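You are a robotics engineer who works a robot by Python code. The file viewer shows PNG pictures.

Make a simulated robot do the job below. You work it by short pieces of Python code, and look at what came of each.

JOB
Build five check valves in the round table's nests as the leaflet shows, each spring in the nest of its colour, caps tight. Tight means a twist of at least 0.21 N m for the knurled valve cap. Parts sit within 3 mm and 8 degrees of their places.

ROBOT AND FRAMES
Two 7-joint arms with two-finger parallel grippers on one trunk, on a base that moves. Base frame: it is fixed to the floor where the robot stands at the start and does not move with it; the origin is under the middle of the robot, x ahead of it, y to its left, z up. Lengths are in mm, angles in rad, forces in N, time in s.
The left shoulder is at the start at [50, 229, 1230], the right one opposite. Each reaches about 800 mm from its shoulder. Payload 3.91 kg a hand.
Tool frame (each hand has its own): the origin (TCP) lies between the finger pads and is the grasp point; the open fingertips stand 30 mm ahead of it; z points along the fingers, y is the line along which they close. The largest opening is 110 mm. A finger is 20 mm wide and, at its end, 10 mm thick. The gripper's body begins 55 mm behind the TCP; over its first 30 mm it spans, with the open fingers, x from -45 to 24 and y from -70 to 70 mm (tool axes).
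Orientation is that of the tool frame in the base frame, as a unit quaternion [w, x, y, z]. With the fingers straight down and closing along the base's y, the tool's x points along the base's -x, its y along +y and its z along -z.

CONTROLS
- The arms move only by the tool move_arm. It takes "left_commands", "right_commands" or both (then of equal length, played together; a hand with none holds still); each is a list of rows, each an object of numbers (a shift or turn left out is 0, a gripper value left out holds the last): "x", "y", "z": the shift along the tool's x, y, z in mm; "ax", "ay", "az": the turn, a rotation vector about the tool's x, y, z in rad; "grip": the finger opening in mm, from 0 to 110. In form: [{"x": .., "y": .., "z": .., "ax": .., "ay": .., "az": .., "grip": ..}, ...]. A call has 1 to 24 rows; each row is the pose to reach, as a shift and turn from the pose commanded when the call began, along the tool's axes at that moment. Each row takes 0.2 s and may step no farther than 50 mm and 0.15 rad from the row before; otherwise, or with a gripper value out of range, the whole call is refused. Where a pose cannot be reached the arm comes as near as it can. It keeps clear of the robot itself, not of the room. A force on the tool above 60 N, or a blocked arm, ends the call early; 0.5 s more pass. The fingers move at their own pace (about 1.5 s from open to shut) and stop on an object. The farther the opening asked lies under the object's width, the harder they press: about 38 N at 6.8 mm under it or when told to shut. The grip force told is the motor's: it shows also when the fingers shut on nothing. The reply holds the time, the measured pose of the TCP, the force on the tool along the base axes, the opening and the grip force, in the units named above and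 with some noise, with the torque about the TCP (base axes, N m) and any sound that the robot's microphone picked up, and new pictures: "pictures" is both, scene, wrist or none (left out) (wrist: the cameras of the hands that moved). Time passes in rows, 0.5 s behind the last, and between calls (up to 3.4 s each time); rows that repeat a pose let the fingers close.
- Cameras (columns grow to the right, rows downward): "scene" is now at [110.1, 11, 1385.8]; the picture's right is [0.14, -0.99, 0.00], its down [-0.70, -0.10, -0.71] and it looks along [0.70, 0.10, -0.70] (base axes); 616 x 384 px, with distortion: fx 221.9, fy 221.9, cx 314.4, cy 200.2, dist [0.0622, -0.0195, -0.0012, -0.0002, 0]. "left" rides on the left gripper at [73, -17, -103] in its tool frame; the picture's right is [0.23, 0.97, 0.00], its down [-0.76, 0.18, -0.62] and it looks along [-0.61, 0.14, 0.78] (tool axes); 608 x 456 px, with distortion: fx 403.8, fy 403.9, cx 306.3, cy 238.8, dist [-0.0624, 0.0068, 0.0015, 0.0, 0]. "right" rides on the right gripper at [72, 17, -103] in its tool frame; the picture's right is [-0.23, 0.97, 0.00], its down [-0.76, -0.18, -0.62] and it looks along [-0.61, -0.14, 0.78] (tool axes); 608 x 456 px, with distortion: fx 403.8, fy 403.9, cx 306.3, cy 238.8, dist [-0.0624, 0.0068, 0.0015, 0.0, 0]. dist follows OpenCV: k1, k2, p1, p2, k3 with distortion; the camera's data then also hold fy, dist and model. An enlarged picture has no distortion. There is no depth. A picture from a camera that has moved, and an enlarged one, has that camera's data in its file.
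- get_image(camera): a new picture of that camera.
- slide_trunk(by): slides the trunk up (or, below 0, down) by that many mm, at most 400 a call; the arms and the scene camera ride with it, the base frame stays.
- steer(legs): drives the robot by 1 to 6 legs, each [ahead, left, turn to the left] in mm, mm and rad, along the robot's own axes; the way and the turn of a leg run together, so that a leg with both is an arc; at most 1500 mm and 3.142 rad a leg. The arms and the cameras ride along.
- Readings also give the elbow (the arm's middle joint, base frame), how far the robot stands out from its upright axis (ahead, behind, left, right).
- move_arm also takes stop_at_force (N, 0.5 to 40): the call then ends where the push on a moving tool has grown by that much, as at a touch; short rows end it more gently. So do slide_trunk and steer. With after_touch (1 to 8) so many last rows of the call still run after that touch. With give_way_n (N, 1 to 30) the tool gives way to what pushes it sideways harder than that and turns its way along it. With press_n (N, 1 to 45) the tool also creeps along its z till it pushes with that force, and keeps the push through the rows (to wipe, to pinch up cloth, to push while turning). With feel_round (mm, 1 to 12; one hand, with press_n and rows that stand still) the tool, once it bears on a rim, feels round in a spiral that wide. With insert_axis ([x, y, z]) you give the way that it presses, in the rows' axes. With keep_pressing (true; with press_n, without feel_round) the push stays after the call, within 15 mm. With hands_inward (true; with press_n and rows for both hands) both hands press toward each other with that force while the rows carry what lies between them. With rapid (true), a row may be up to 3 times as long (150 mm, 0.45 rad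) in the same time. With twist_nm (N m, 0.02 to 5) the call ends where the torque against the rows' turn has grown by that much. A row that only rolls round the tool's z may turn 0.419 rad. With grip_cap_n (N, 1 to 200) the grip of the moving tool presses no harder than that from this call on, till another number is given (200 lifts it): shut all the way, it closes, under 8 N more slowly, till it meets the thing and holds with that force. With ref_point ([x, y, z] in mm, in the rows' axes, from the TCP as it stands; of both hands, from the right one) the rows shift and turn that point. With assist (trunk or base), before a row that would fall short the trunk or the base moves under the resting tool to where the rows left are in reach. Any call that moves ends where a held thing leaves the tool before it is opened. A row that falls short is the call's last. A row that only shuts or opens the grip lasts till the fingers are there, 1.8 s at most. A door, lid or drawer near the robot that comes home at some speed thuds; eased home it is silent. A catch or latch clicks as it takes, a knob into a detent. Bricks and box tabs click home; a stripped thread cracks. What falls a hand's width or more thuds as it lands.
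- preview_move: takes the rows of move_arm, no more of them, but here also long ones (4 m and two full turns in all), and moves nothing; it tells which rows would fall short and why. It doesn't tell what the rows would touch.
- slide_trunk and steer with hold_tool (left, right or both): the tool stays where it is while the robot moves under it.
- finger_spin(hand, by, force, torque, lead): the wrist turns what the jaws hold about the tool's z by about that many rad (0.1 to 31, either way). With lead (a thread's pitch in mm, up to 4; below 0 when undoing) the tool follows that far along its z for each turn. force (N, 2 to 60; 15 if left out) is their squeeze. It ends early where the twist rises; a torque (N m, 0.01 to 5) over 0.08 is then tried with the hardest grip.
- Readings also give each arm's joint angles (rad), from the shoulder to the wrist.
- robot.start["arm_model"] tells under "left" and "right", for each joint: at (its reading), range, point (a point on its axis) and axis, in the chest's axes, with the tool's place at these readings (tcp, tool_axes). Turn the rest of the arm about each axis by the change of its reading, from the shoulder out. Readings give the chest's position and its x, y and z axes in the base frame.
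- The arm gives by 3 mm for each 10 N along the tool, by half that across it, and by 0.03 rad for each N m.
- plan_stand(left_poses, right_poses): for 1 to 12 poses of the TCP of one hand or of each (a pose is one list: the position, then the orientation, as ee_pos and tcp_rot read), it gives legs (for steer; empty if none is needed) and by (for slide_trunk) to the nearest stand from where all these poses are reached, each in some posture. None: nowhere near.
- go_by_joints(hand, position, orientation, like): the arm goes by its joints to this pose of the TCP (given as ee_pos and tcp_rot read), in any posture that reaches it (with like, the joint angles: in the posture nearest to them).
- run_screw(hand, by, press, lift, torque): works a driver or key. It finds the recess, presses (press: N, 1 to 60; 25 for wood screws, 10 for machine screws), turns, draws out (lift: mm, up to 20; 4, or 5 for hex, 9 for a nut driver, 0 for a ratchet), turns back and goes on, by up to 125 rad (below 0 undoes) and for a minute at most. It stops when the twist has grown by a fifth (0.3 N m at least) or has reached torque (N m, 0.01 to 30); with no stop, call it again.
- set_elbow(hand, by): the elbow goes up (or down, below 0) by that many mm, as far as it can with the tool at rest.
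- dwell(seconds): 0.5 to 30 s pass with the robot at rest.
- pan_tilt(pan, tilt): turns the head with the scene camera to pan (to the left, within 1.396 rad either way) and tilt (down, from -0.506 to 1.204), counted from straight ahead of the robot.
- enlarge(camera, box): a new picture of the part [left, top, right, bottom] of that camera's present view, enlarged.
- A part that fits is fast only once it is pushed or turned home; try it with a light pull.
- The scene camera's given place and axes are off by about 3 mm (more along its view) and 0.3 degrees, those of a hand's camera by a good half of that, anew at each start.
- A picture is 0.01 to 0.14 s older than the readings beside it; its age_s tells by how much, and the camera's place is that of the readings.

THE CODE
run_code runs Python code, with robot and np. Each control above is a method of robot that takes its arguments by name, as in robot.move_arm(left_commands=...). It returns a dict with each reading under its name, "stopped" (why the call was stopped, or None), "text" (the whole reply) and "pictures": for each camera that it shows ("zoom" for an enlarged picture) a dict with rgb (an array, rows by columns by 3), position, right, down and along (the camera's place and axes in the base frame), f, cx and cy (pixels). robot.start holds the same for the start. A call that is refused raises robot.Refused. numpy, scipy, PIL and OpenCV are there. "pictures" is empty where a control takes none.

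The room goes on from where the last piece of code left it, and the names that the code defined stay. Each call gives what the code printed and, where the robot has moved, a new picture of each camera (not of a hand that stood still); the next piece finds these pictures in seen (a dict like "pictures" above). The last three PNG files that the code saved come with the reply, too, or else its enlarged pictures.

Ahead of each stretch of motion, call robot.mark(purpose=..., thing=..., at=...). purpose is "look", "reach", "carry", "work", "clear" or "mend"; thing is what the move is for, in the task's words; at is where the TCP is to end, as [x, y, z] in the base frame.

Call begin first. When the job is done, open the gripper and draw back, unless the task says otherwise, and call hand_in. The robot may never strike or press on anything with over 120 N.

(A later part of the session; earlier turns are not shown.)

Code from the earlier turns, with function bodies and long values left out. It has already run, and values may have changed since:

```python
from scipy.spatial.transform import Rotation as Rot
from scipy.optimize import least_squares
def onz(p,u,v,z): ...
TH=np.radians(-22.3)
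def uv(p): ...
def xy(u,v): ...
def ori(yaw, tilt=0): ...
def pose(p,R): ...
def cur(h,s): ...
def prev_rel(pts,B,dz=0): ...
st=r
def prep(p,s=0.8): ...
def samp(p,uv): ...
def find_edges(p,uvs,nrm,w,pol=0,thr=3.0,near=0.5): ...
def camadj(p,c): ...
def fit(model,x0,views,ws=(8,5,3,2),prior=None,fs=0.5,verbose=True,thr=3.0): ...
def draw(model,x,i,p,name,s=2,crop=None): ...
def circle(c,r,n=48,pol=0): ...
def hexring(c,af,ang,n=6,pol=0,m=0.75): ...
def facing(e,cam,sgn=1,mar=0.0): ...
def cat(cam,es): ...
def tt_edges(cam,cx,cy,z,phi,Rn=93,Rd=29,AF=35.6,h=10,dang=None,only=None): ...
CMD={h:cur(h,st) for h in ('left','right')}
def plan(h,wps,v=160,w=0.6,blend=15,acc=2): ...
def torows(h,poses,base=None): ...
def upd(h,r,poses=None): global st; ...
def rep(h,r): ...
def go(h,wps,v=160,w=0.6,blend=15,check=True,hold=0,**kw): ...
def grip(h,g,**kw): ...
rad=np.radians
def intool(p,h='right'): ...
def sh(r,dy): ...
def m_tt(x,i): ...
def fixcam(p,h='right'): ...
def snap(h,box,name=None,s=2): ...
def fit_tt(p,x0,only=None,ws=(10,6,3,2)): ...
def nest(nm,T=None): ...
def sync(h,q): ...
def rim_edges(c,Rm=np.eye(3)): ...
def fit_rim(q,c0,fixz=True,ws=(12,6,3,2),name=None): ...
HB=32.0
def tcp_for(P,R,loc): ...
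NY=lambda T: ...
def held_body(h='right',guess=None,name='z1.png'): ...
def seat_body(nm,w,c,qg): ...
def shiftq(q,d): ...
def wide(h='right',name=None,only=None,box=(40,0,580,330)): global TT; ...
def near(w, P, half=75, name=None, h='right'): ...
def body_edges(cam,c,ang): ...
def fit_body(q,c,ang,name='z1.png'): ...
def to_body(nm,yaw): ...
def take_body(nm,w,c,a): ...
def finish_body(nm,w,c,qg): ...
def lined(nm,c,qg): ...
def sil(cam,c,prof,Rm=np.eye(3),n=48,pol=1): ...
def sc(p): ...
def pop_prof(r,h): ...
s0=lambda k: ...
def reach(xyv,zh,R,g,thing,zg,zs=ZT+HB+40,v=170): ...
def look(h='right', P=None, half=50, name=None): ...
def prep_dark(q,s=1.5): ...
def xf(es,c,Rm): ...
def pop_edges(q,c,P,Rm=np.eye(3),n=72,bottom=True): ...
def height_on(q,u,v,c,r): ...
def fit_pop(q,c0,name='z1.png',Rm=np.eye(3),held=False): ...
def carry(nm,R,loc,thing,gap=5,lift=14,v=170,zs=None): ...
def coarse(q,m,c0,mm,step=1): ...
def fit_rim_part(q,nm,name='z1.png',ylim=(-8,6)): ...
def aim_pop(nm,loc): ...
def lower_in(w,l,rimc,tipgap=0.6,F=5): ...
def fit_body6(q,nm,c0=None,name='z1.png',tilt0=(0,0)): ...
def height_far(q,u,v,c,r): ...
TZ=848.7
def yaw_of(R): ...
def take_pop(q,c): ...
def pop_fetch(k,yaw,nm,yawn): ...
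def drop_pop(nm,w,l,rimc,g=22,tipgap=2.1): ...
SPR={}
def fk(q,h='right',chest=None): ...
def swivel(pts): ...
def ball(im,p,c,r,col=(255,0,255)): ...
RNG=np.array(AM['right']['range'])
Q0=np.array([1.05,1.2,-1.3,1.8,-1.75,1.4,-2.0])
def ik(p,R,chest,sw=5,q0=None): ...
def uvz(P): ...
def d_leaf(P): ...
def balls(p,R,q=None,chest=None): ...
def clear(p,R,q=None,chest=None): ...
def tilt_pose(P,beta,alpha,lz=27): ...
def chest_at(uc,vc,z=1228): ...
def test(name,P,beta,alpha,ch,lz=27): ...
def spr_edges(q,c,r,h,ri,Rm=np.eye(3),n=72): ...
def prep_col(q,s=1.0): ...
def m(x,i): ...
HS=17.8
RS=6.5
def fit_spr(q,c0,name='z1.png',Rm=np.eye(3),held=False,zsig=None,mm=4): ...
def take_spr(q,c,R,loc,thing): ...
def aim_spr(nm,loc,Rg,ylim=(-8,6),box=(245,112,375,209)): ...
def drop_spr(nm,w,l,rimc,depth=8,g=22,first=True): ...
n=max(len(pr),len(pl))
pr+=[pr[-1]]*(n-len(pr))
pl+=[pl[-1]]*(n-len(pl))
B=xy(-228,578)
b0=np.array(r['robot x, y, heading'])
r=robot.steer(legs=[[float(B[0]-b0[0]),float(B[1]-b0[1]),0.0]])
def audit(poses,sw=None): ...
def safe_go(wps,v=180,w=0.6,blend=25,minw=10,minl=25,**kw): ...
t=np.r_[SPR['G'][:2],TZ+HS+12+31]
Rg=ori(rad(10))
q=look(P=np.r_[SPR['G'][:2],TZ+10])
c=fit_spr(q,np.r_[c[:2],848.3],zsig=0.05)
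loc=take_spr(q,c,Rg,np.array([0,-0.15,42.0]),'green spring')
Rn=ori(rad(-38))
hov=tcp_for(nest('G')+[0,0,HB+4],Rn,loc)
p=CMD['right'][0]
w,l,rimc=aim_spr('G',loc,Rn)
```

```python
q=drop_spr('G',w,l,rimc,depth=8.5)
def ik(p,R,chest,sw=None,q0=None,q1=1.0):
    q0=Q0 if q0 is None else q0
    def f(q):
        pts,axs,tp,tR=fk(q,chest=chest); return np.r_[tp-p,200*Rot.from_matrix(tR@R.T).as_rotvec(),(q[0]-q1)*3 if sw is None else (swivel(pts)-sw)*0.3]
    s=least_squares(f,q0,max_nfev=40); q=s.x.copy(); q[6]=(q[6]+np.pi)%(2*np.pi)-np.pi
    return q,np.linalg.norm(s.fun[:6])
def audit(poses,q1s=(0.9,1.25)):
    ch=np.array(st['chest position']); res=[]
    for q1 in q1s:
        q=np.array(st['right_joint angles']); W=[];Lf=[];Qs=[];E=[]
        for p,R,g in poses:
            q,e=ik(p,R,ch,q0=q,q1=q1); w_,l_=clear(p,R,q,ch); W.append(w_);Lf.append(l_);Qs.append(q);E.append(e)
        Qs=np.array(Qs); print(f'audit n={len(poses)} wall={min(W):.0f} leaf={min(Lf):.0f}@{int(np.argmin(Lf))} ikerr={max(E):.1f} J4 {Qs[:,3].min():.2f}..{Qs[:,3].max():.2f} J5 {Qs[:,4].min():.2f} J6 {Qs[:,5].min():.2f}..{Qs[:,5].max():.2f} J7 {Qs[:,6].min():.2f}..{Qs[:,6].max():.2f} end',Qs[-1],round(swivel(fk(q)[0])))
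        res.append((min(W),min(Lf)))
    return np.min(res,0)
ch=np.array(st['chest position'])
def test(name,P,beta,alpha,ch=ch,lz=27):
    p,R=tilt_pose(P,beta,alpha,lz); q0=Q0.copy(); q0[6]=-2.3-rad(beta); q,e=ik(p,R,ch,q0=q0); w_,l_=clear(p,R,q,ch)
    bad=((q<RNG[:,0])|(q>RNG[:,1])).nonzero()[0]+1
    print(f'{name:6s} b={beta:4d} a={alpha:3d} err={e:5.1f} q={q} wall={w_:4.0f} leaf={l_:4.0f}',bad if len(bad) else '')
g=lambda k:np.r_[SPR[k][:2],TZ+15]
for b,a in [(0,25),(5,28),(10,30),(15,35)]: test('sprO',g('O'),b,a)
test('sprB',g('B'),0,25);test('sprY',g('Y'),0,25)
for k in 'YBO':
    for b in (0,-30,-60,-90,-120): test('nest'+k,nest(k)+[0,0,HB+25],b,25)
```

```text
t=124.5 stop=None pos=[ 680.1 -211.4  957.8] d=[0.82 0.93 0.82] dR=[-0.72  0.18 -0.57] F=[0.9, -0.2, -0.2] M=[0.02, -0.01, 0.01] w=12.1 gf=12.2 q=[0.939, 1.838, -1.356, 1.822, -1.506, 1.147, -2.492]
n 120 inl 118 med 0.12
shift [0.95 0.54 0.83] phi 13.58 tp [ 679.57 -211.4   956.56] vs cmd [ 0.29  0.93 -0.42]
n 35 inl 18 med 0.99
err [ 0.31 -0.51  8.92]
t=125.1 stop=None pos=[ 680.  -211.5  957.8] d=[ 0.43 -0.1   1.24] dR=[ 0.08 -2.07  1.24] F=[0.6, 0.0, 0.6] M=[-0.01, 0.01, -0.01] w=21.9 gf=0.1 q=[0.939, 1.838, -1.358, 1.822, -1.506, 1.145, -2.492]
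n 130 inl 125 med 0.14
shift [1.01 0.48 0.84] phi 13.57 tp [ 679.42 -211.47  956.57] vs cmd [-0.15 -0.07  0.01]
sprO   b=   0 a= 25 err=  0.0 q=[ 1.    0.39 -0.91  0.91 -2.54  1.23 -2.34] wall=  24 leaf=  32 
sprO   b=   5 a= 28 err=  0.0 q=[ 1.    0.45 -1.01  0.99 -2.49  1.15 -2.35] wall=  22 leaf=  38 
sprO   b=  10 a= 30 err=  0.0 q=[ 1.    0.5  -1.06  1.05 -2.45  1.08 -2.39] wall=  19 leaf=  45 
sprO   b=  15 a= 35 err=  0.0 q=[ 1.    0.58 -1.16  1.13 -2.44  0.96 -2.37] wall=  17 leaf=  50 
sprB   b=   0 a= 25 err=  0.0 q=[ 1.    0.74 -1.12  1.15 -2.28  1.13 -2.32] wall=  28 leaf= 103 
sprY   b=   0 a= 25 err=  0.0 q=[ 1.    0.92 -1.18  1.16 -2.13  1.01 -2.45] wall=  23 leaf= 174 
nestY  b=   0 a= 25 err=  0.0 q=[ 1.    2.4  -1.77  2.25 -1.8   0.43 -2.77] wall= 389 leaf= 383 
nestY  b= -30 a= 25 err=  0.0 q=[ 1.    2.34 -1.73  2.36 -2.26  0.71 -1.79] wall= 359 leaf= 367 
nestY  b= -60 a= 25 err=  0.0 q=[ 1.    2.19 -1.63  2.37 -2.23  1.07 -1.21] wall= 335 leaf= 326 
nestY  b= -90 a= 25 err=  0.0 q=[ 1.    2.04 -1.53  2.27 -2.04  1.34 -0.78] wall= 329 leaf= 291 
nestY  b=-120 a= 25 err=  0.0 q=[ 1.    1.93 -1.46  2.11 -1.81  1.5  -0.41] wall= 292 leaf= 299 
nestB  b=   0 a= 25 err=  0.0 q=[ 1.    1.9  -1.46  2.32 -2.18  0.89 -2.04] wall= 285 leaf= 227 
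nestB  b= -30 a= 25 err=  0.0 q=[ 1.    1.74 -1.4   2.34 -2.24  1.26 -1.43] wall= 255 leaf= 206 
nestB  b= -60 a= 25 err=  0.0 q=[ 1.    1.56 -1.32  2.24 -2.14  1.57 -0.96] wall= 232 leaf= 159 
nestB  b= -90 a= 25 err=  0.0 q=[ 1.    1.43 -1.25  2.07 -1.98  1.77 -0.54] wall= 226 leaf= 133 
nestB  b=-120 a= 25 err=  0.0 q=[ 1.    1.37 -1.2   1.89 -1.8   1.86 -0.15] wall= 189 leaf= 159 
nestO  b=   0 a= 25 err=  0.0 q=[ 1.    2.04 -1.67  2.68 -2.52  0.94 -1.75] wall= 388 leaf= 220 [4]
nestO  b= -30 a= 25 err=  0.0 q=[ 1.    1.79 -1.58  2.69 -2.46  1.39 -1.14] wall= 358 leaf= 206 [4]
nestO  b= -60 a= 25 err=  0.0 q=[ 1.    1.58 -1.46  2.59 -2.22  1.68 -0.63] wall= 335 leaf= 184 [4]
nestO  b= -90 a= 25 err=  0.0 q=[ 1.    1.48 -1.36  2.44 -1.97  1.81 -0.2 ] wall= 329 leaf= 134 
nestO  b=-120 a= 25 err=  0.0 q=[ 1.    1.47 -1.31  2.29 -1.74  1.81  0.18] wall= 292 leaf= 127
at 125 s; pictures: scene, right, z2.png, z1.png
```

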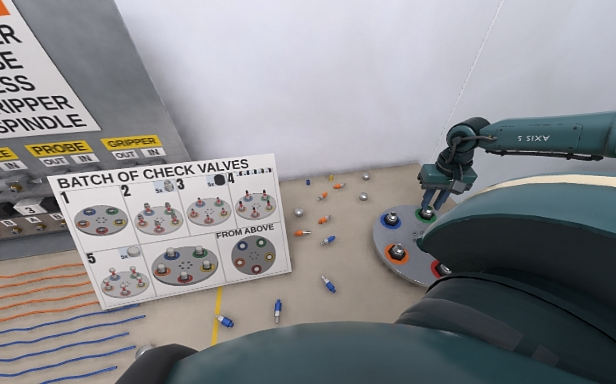

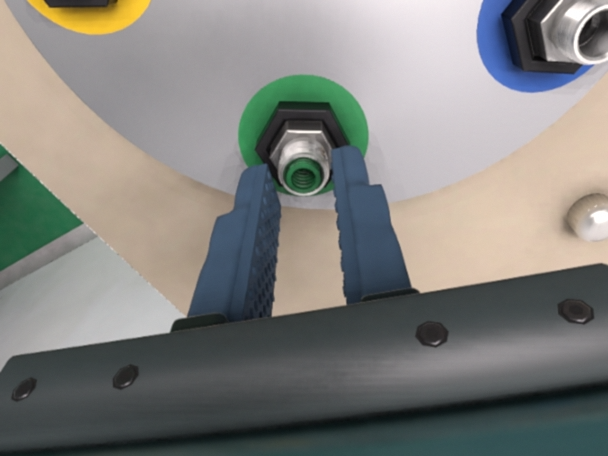

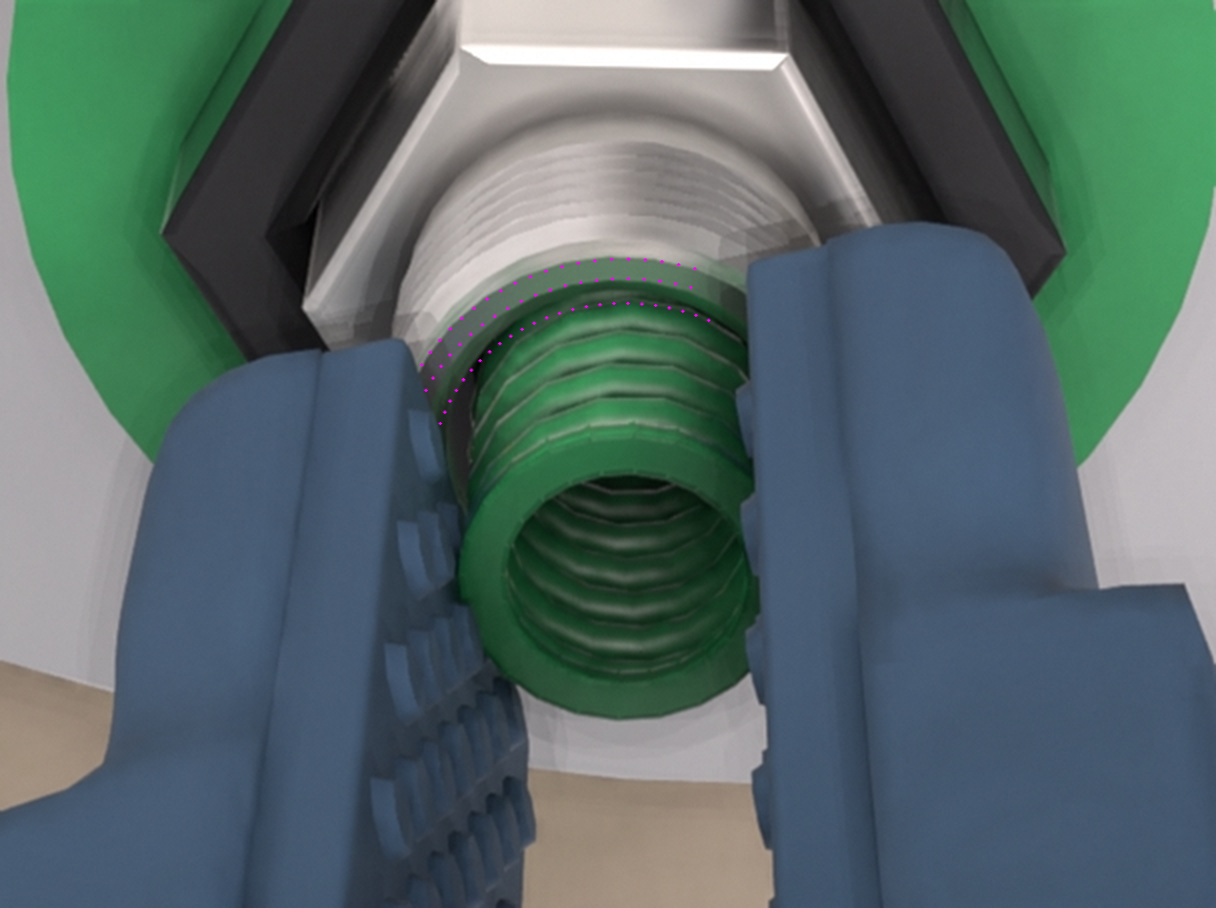

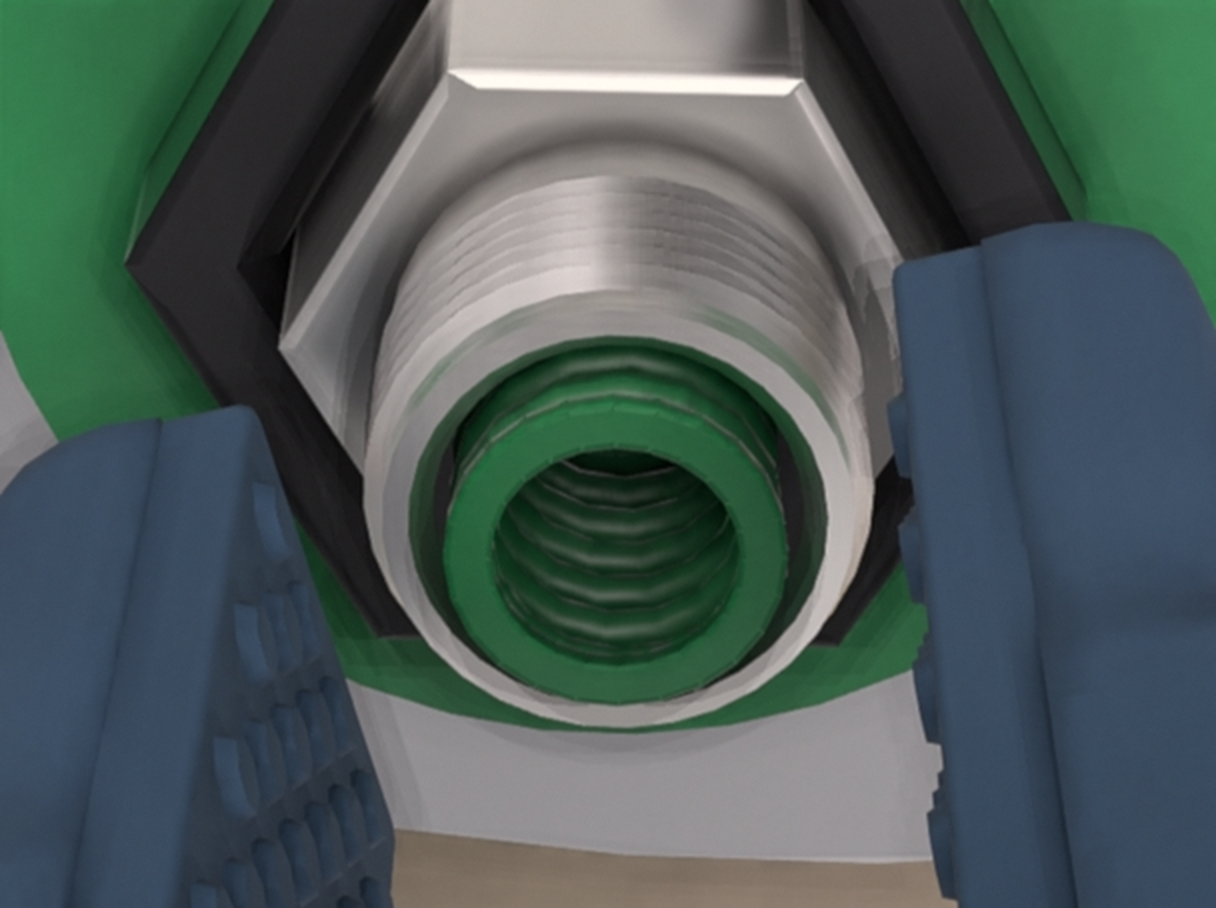

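```python
def spr_loc(alpha,hgt=11.0): a=rad(alpha); return np.array([1.5+hgt*np.sin(a),-0.15,31+hgt*np.cos(a)])
def reach_far(k,beta,alpha,via,thing):
    R=ori(TH+rad(beta),rad(alpha)); b=tcp_for(np.r_[SPR[k][:2],TZ],R,spr_loc(alpha)); t=b-R[:,2]*20; p=CMD['right'][0]
    robot.mark(purpose='reach',thing=thing,at=list(b))
    safe_go([(p+[0,0,18],None,None,80)]+via+[(t-R[:,2]*25,R),(t,None,None,60)],v=190)
    q=look(P=np.r_[SPR[k][:2],TZ+9]); c=fit_spr(q,np.r_[SPR[k][:2],TZ],zsig=0.5,mm=6); print(c,uv(c)); return q,c,R
q,c,Rg=reach_far('Y',0,25,[(np.array([800,-170,975.]),ori(rad(-30),rad(12)))],'yellow spring')
```

```text
audit n=13 wall=31 leaf=160@10 ikerr=0.0 J4 1.25..1.83 J5 -2.21 J6 1.12..1.22 J7 -2.49..-2.34 end [ 0.9   0.93 -0.98  1.25 -2.21  1.12 -2.46] -14
audit n=13 wall=31 leaf=160@10 ikerr=0.0 J4 1.25..1.83 J5 -2.00 J6 0.94..1.27 J7 -2.49..-2.30 end [ 1.25  0.99 -1.57  1.25 -1.98  0.94 -2.34] 7
t=128.0 stop=None pos=[ 983.3 -109.2  907.7] d=[-1.   -1.01  1.14] dR=[-0.09  2.77  1.4 ] F=[-0.3, 0.3, 0.3] M=[0.01, 0.02, 0.02] w=21.9 gf=0.1 q=[1.035, 0.974, -1.22, 1.248, -2.112, 1.045, -2.402]
n 76 inl 65 med 0.26
[1005.94 -117.8   848.37] [501.52 376.67]
at 128 s; pictures: scene, right, z1.png
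```

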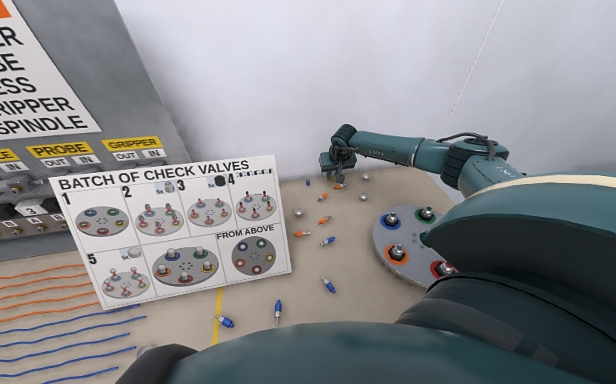

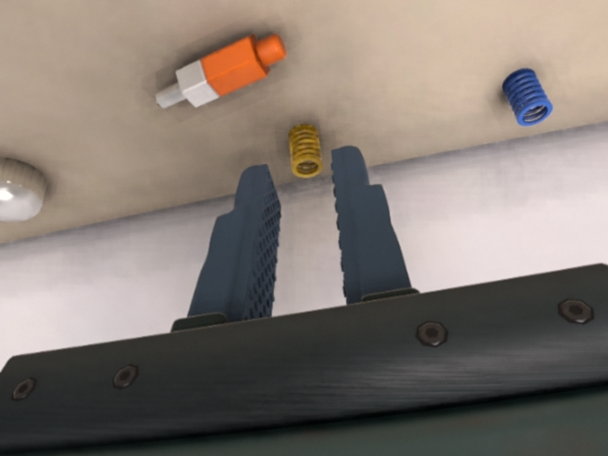

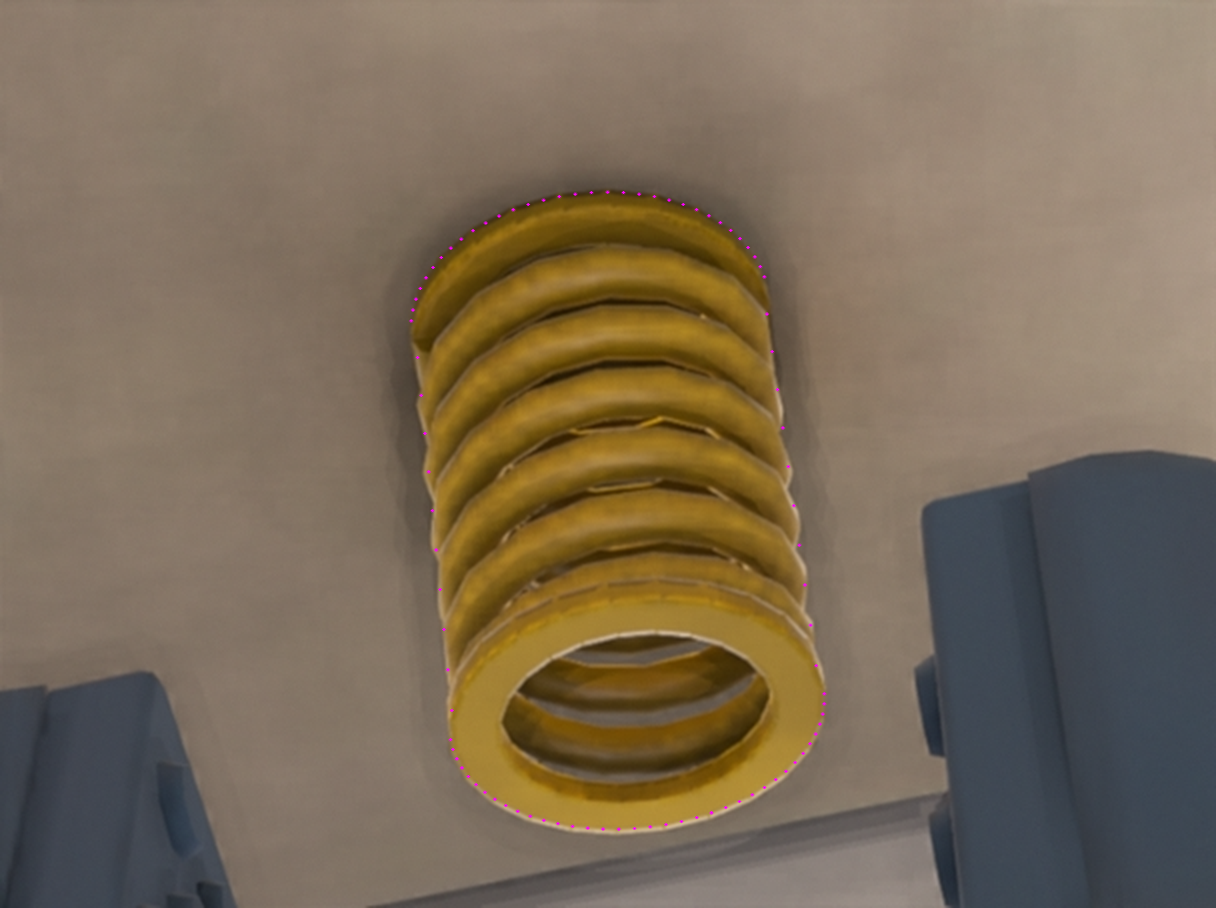

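```python
f=shiftq(fixcam(seen['right']),q['tp']-fixcam(seen['right'])['tp'])
print('wall',uv(onz(f,600,121,TZ)),uv(onz(f,10,243,TZ)),'sprB top',onz(f,534,112,TZ+HS),SPR['B'])
SPR['B']=onz(f,534,112,TZ+HS)
loc=take_spr(q,c,Rg,spr_loc(25),'yellow spring'); print(spr_loc(25))
```

```text
wall [533.05 513.52] [535.44 190.82] sprB top [1033.53  -32.85  866.5 ] [1031.55  -31.66  868.05]
t=129.7 stop=None pos=[ 994.9 -112.4  889.3] d=[-0.23  0.81  1.2 ] dR=[ 0.33  2.69 -0.52] F=[-0.6, 0.0, -0.6] M=[0.02, 0.02, 0.02] w=21.9 gf=0.1 q=[1.026, 0.915, -1.225, 1.134, -2.107, 0.997, -2.45]
t=130.4 stop=None pos=[ 995.8 -112.9  888.2] d=[0.67 0.31 0.1 ] dR=[-0.47  0.86  1.48] F=[0.5, -0.2, 1.0] M=[-0.02, -0.01, 0.02] w=12.1 gf=14.3 q=[1.028, 0.913, -1.225, 1.131, -2.105, 0.997, -2.452]
n 34 inl 33 med 0.15
in tool [ 6.83 -0.04 40.5 ]
[ 6.15 -0.15 40.97]
at 130 s; pictures: scene, right, z2.png
```

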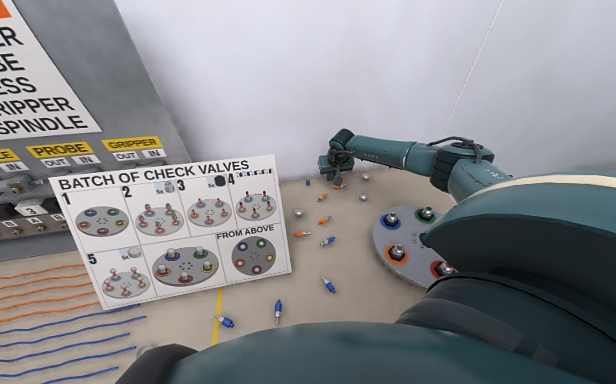

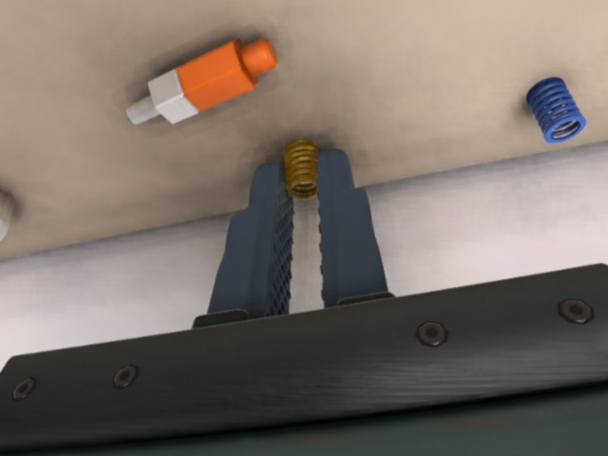

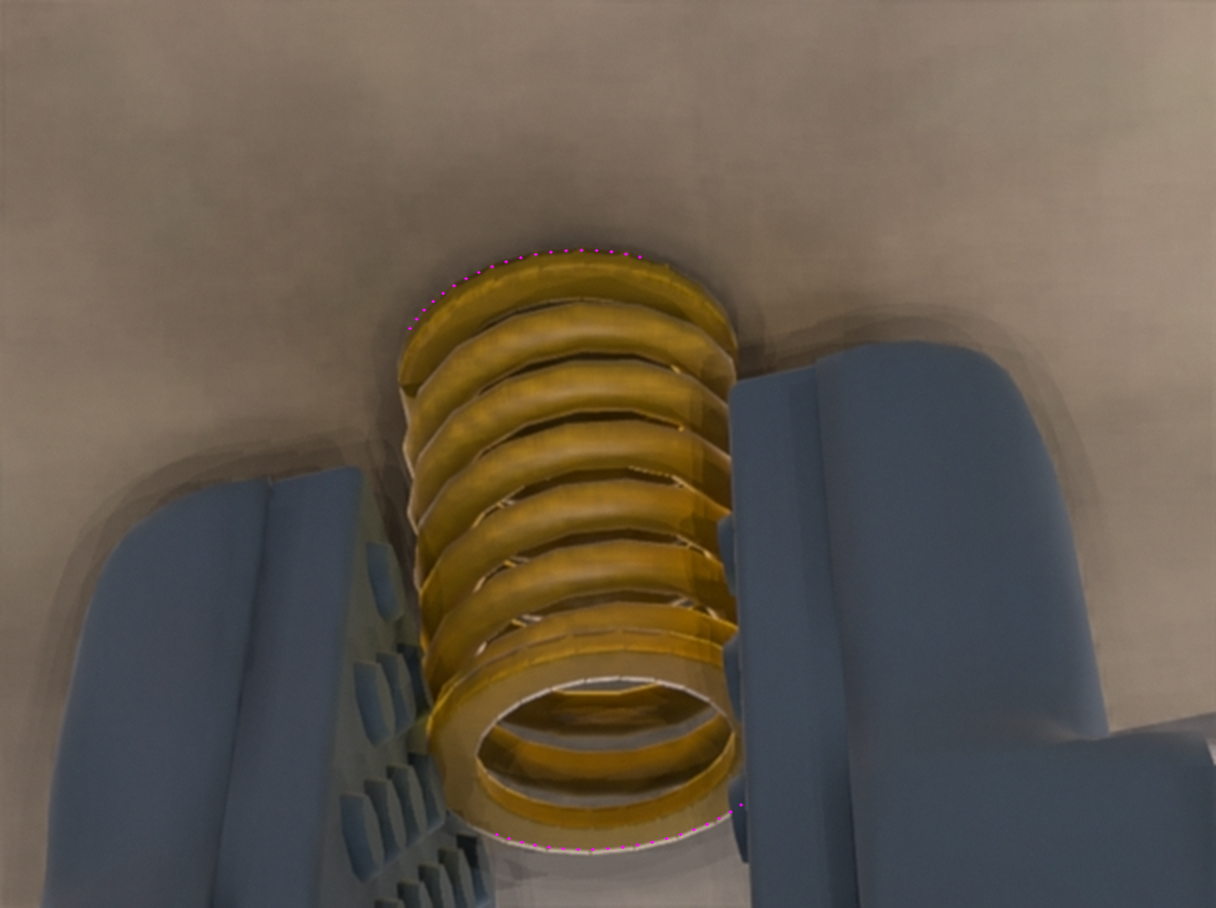

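```python
def fit_spr_t(q,c0,Rm,name='z2.png',zsig=0.5,mm=2.0):
    q=prep_col(dict(q))
    def m(x,i):
        es=spr_edges(q,x[:3],RS,HS,4.7,Rm); es=es[:2]+es[3:]
        y=(es[0][0]-x[:3])@q['tR'][:,1]; es[0][4]&=(y<3.8)&(y>-5.3)
        for e in es[2:]:
            y=(e[0]-x[:3])@q['tR'][:,1]; z=(e[0]-x[:3])@Rm[:,2]; e[4]&=(y<0)&(z<8)
        return cat(q,es)
    c1=coarse(q,m,np.array(c0,float),mm,2)
    x=fit(m,c1,[q],ws=(6,4,3),thr=1.5,prior=lambda y:np.array([(y[2]-c0[2])/zsig])); draw(m,x,0,q,name); return x
qh=snap('right',[245,115,365,205]); chh=fit_spr_t(qh,qh['tp']+qh['tR']@spr_loc(25),qh['tR']@Rg.T); loc=qh['tR'].T@(chh-qh['tp']); print(loc)
def carry_far(nm,beta,alpha,loc,via,thing,zs=982):
    Rn=ori(TH+rad(beta),rad(alpha)); hov=tcp_for(nest(nm)+[0,0,HB+4.5],Rn,loc); p,R=CMD['right']
    robot.mark(purpose='carry',thing=thing,at=list(hov-[0,0,10]))
    safe_go([(p+[0,0,14]-R[:,2]*18,None,None,70)]+via+[(np.r_[hov[:2],zs],Rn),(hov,None,None,50)],v=200); return Rn
Rn=carry_far('Y',-30,25,loc,[(np.array([820,-160,978.]),ori(TH+rad(-12),rad(25)))],'yellow spring into the yellow nest')
def aim_spr_t(nm,loc,Rg):
    w=wide(); q=shiftq(snap('right',(240,105,370,202)),w['d']); rimc=fit_rim_part(q,nm,ylim=(-9,9))
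    c=fit_spr_t(q,q['tp']+q['tR']@loc,q['tR']@Rg.T,zsig=0.3,mm=1.2)
    l=q['tR'].T@(c-q['tp']); print('rim-nest',rimc-nest(nm),'in tool',l,'err',rimc-c)
    return w,l,rimc
w,l,rimc=aim_spr_t('Y',loc,Rn)
```

```text
n 42 inl 39 med 0.26
[ 6.8  -0.08 40.55]
audit n=16 wall=21 leaf=168@2 ikerr=0.0 J4 1.16..2.37 J5 -2.34 J6 0.65..1.15 J7 -2.50..-1.67 end [ 0.9   2.3  -1.71  2.36 -2.34  0.65 -1.67] 41
audit n=16 wall=21 leaf=168@2 ikerr=0.0 J4 1.16..2.37 J5 -2.26 J6 0.84..1.08 J7 -2.36..-1.90 end [ 1.25  2.36 -1.85  2.36 -2.26  0.84 -1.92] 25
t=134.0 stop=None pos=[ 564.3 -195.3  965.7] d=[-0.18  0.12 -1.23] dR=[ 6.51 -3.96  7.24] F=[0.3, 0.6, 0.7] M=[0.0, 0.0, 0.0] w=12.0 gf=14.0 q=[0.949, 2.318, -1.728, 2.354, -2.307, 0.663, -1.735]
n 142 inl 133 med 0.19
shift [ 1.06 -0.13 -0.4 ] phi 13.72 tp [ 564.67 -195.22  965.75] vs cmd [ 0.19  0.19 -1.18]
n 74 inl 66 med 0.37
n 40 inl 34 med 0.33
rim-nest [ 0.53  0.09 32.  ] in tool [ 6.61 -0.09 40.83] err [ 0.14 -0.26 -3.13]
at 134 s; pictures: scene, right, z1.png, z2.png
```

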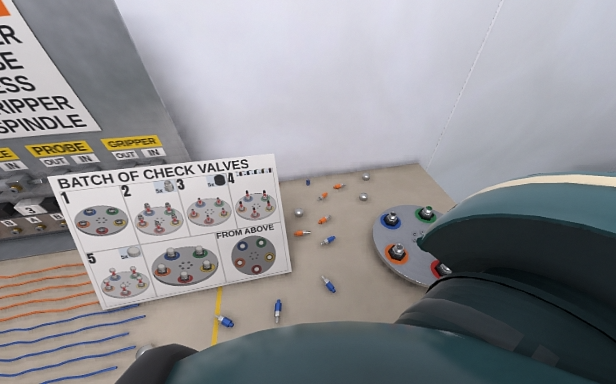

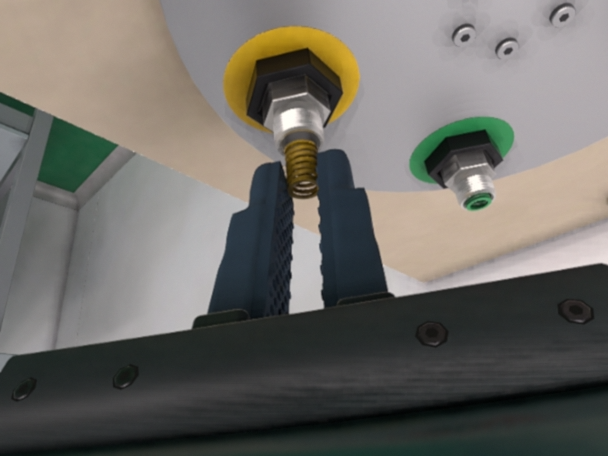

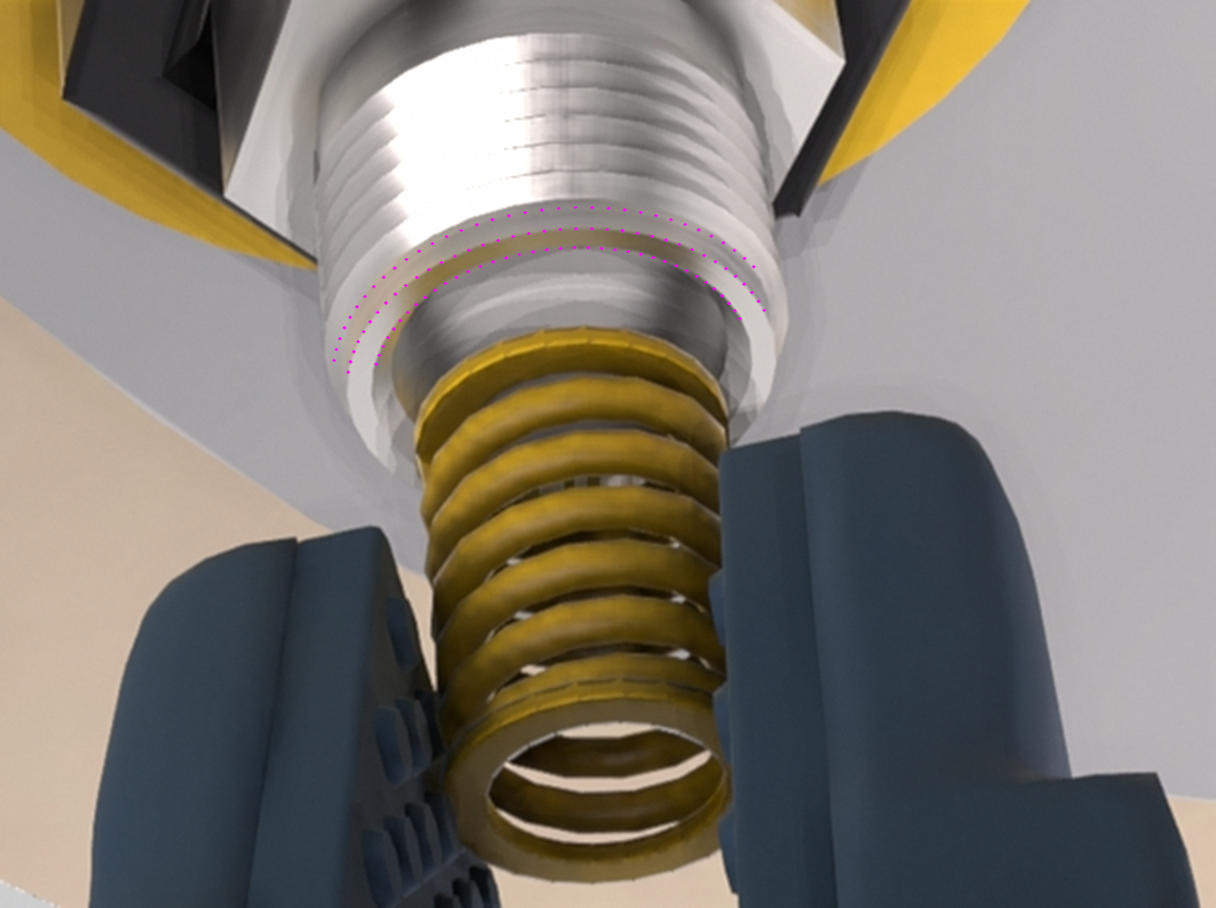

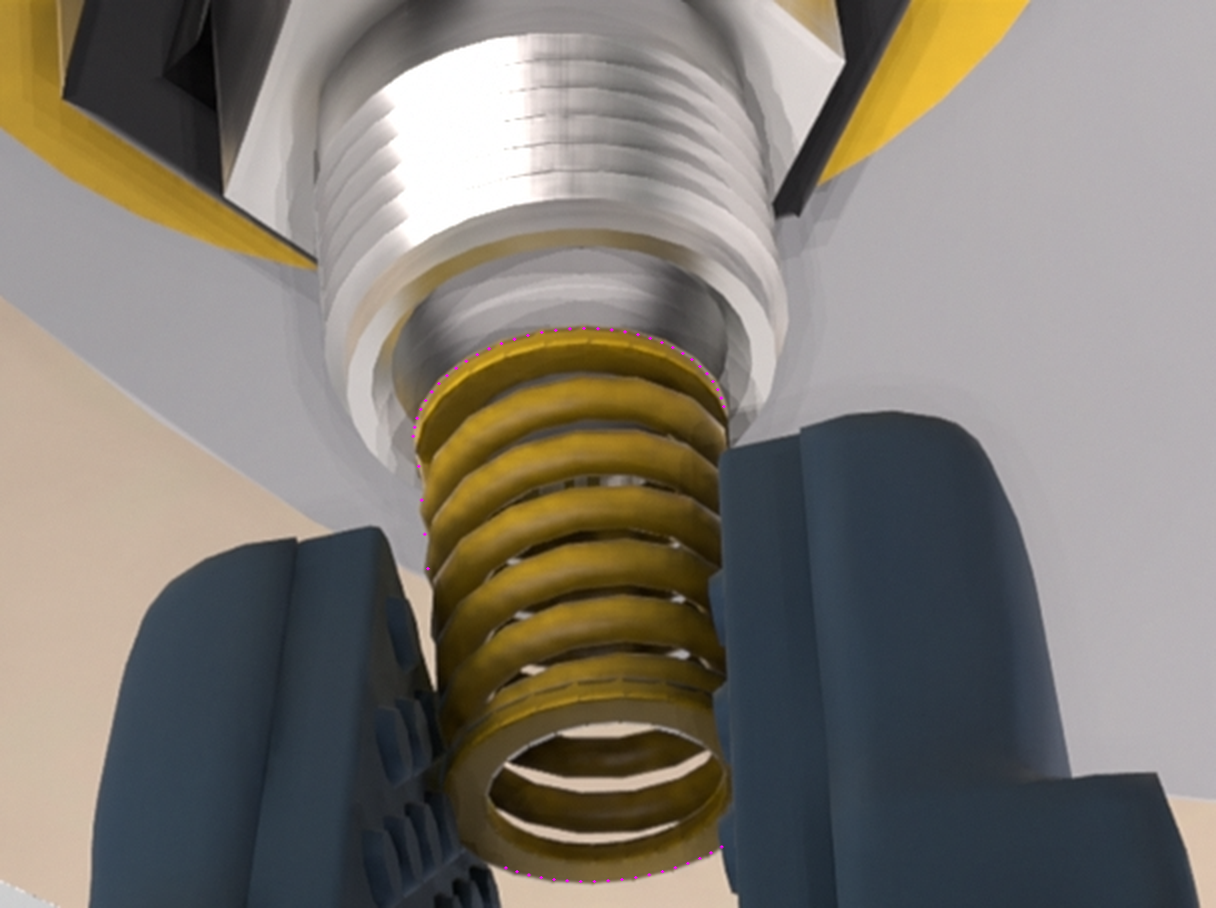

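```python
def max_depth(R,l,mar=1.2):
    pts=np.array([[x,y,31.2] for x in np.linspace(-10,10,41) for y in (-6,6)])-l; P=pts@R.T
    k=np.hypot(P[:,0],P[:,1])<10.3; return P[k,2].min()-mar
d=max_depth(w['tR'],l); print(d)
q=drop_spr('Y',w,l,rimc,depth=d)
```

```text
6.069861808148893
t=135.5 stop=None pos=[ 564.  -196.4  956.3] d=[-0.8  -0.92 -0.24] dR=[ 1.16  2.58 -1.26] F=[0.2, -0.4, 0.5] M=[-0.01, 0.03, 0.04] w=12.0 gf=13.8 q=[0.965, 2.293, -1.761, 2.339, -2.346, 0.663, -1.712]
n 155 inl 150 med 0.21
shift [0.48 0.4  0.83] phi 13.69 tp [ 565.01 -196.49  956.98] vs cmd [ 0.21 -1.01  0.43]
n 42 inl 36 med 0.35
err [-0.26  1.11  5.64]
t=136.1 stop=None pos=[ 564.1 -196.3  956.4] d=[-0.91  0.19 -0.58] dR=[-1.39 -0.51 -8.16] F=[-0.2, 0.2, 0.1] M=[-0.05, 0.02, 0.01] w=21.8 gf=0.1 q=[0.967, 2.292, -1.761, 2.339, -2.347, 0.67, -1.702]
n 146 inl 137 med 0.18
shift [ 0.09  0.37 -0.55] phi 13.61 tp [ 564.93 -196.44  956.93] vs cmd [-0.08  0.05 -0.05]
at 136 s; pictures: scene, right, z2.png, z1.png
```

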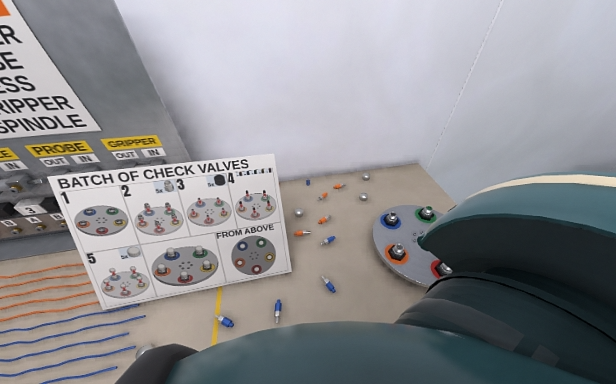

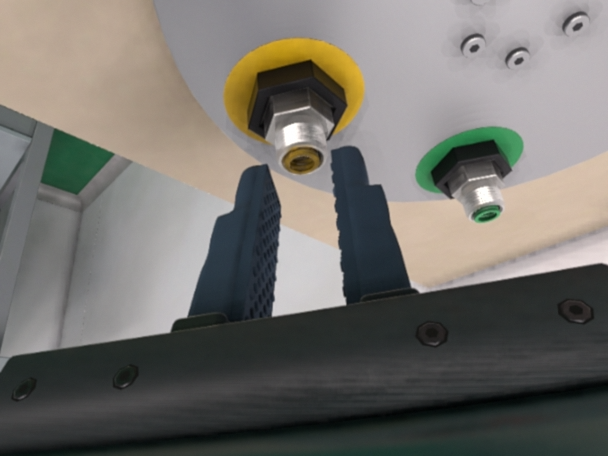

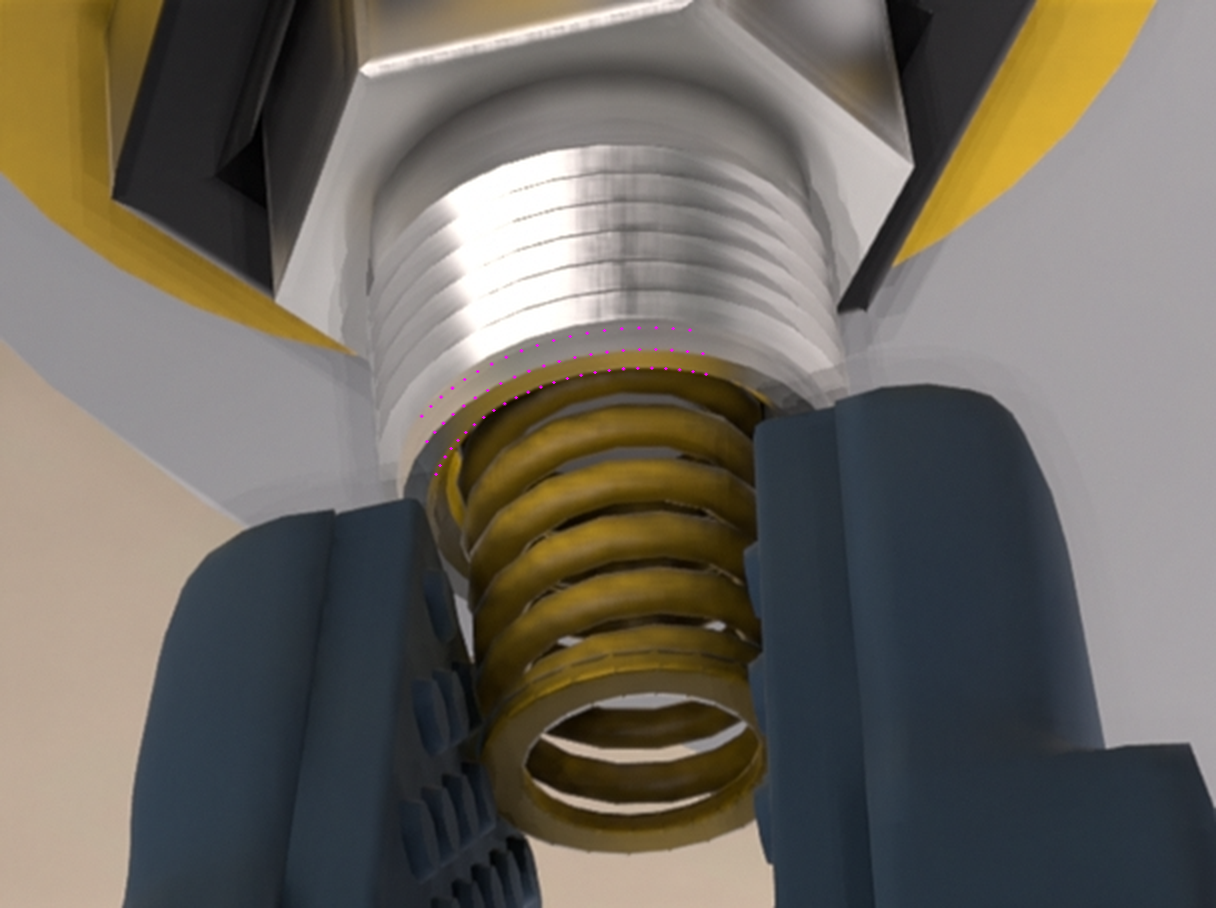

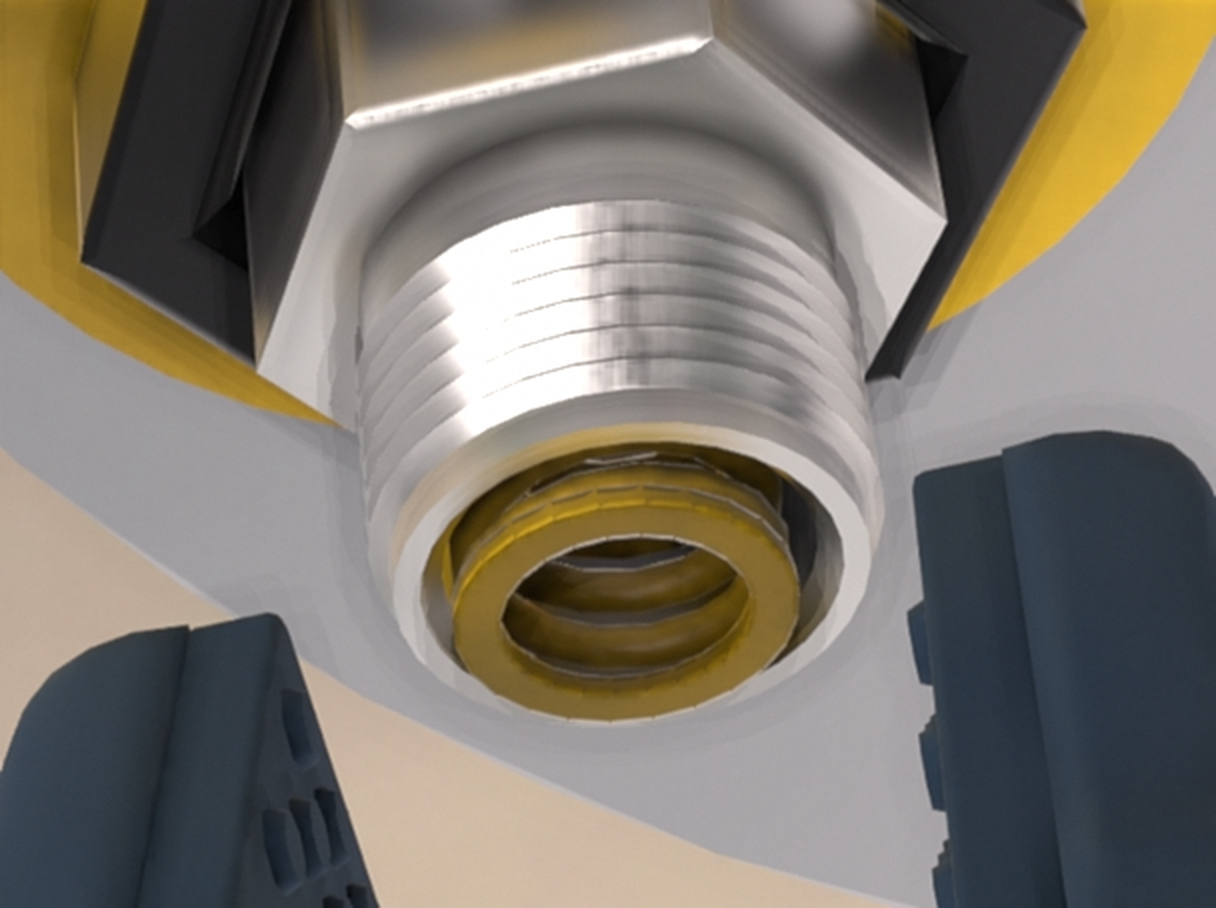

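```python
q,c,Rg=reach_far('B',0,25,[(np.array([820,-100,975.]),ori(TH+rad(-10),rad(25)))],'blue spring')
f=fixcam(seen['right']); shiftq(f,q['tp']-f['tp'])
```

```text
audit n=17 wall=35 leaf=82@13 ikerr=0.0 J4 1.23..2.37 J5 -2.39 J6 0.65..1.32 J7 -2.37..-1.68 end [ 0.9   0.72 -0.89  1.23 -2.39  1.25 -2.37] -25
audit n=17 wall=35 leaf=82@13 ikerr=0.0 J4 1.23..2.37 J5 -2.24 J6 0.84..1.18 J7 -2.18..-1.81 end [ 1.25  0.81 -1.53  1.23 -2.08  1.03 -2.18] 2
t=140.1 stop=None pos=[1012.4  -22.6  906.2] d=[-2.5   2.45 -0.36] dR=[-7.41  2.66  6.33] F=[-0.7, 0.4, -0.7] M=[0.02, -0.01, -0.03] w=21.8 gf=0.0 q=[1.114, 0.803, -1.3, 1.243, -2.196, 1.124, -2.234]
n 65 inl 62 med 0.21
[1036.28  -34.78  849.06] [498.09 465.  ]
at 140 s; pictures: scene, right, z1.png
```

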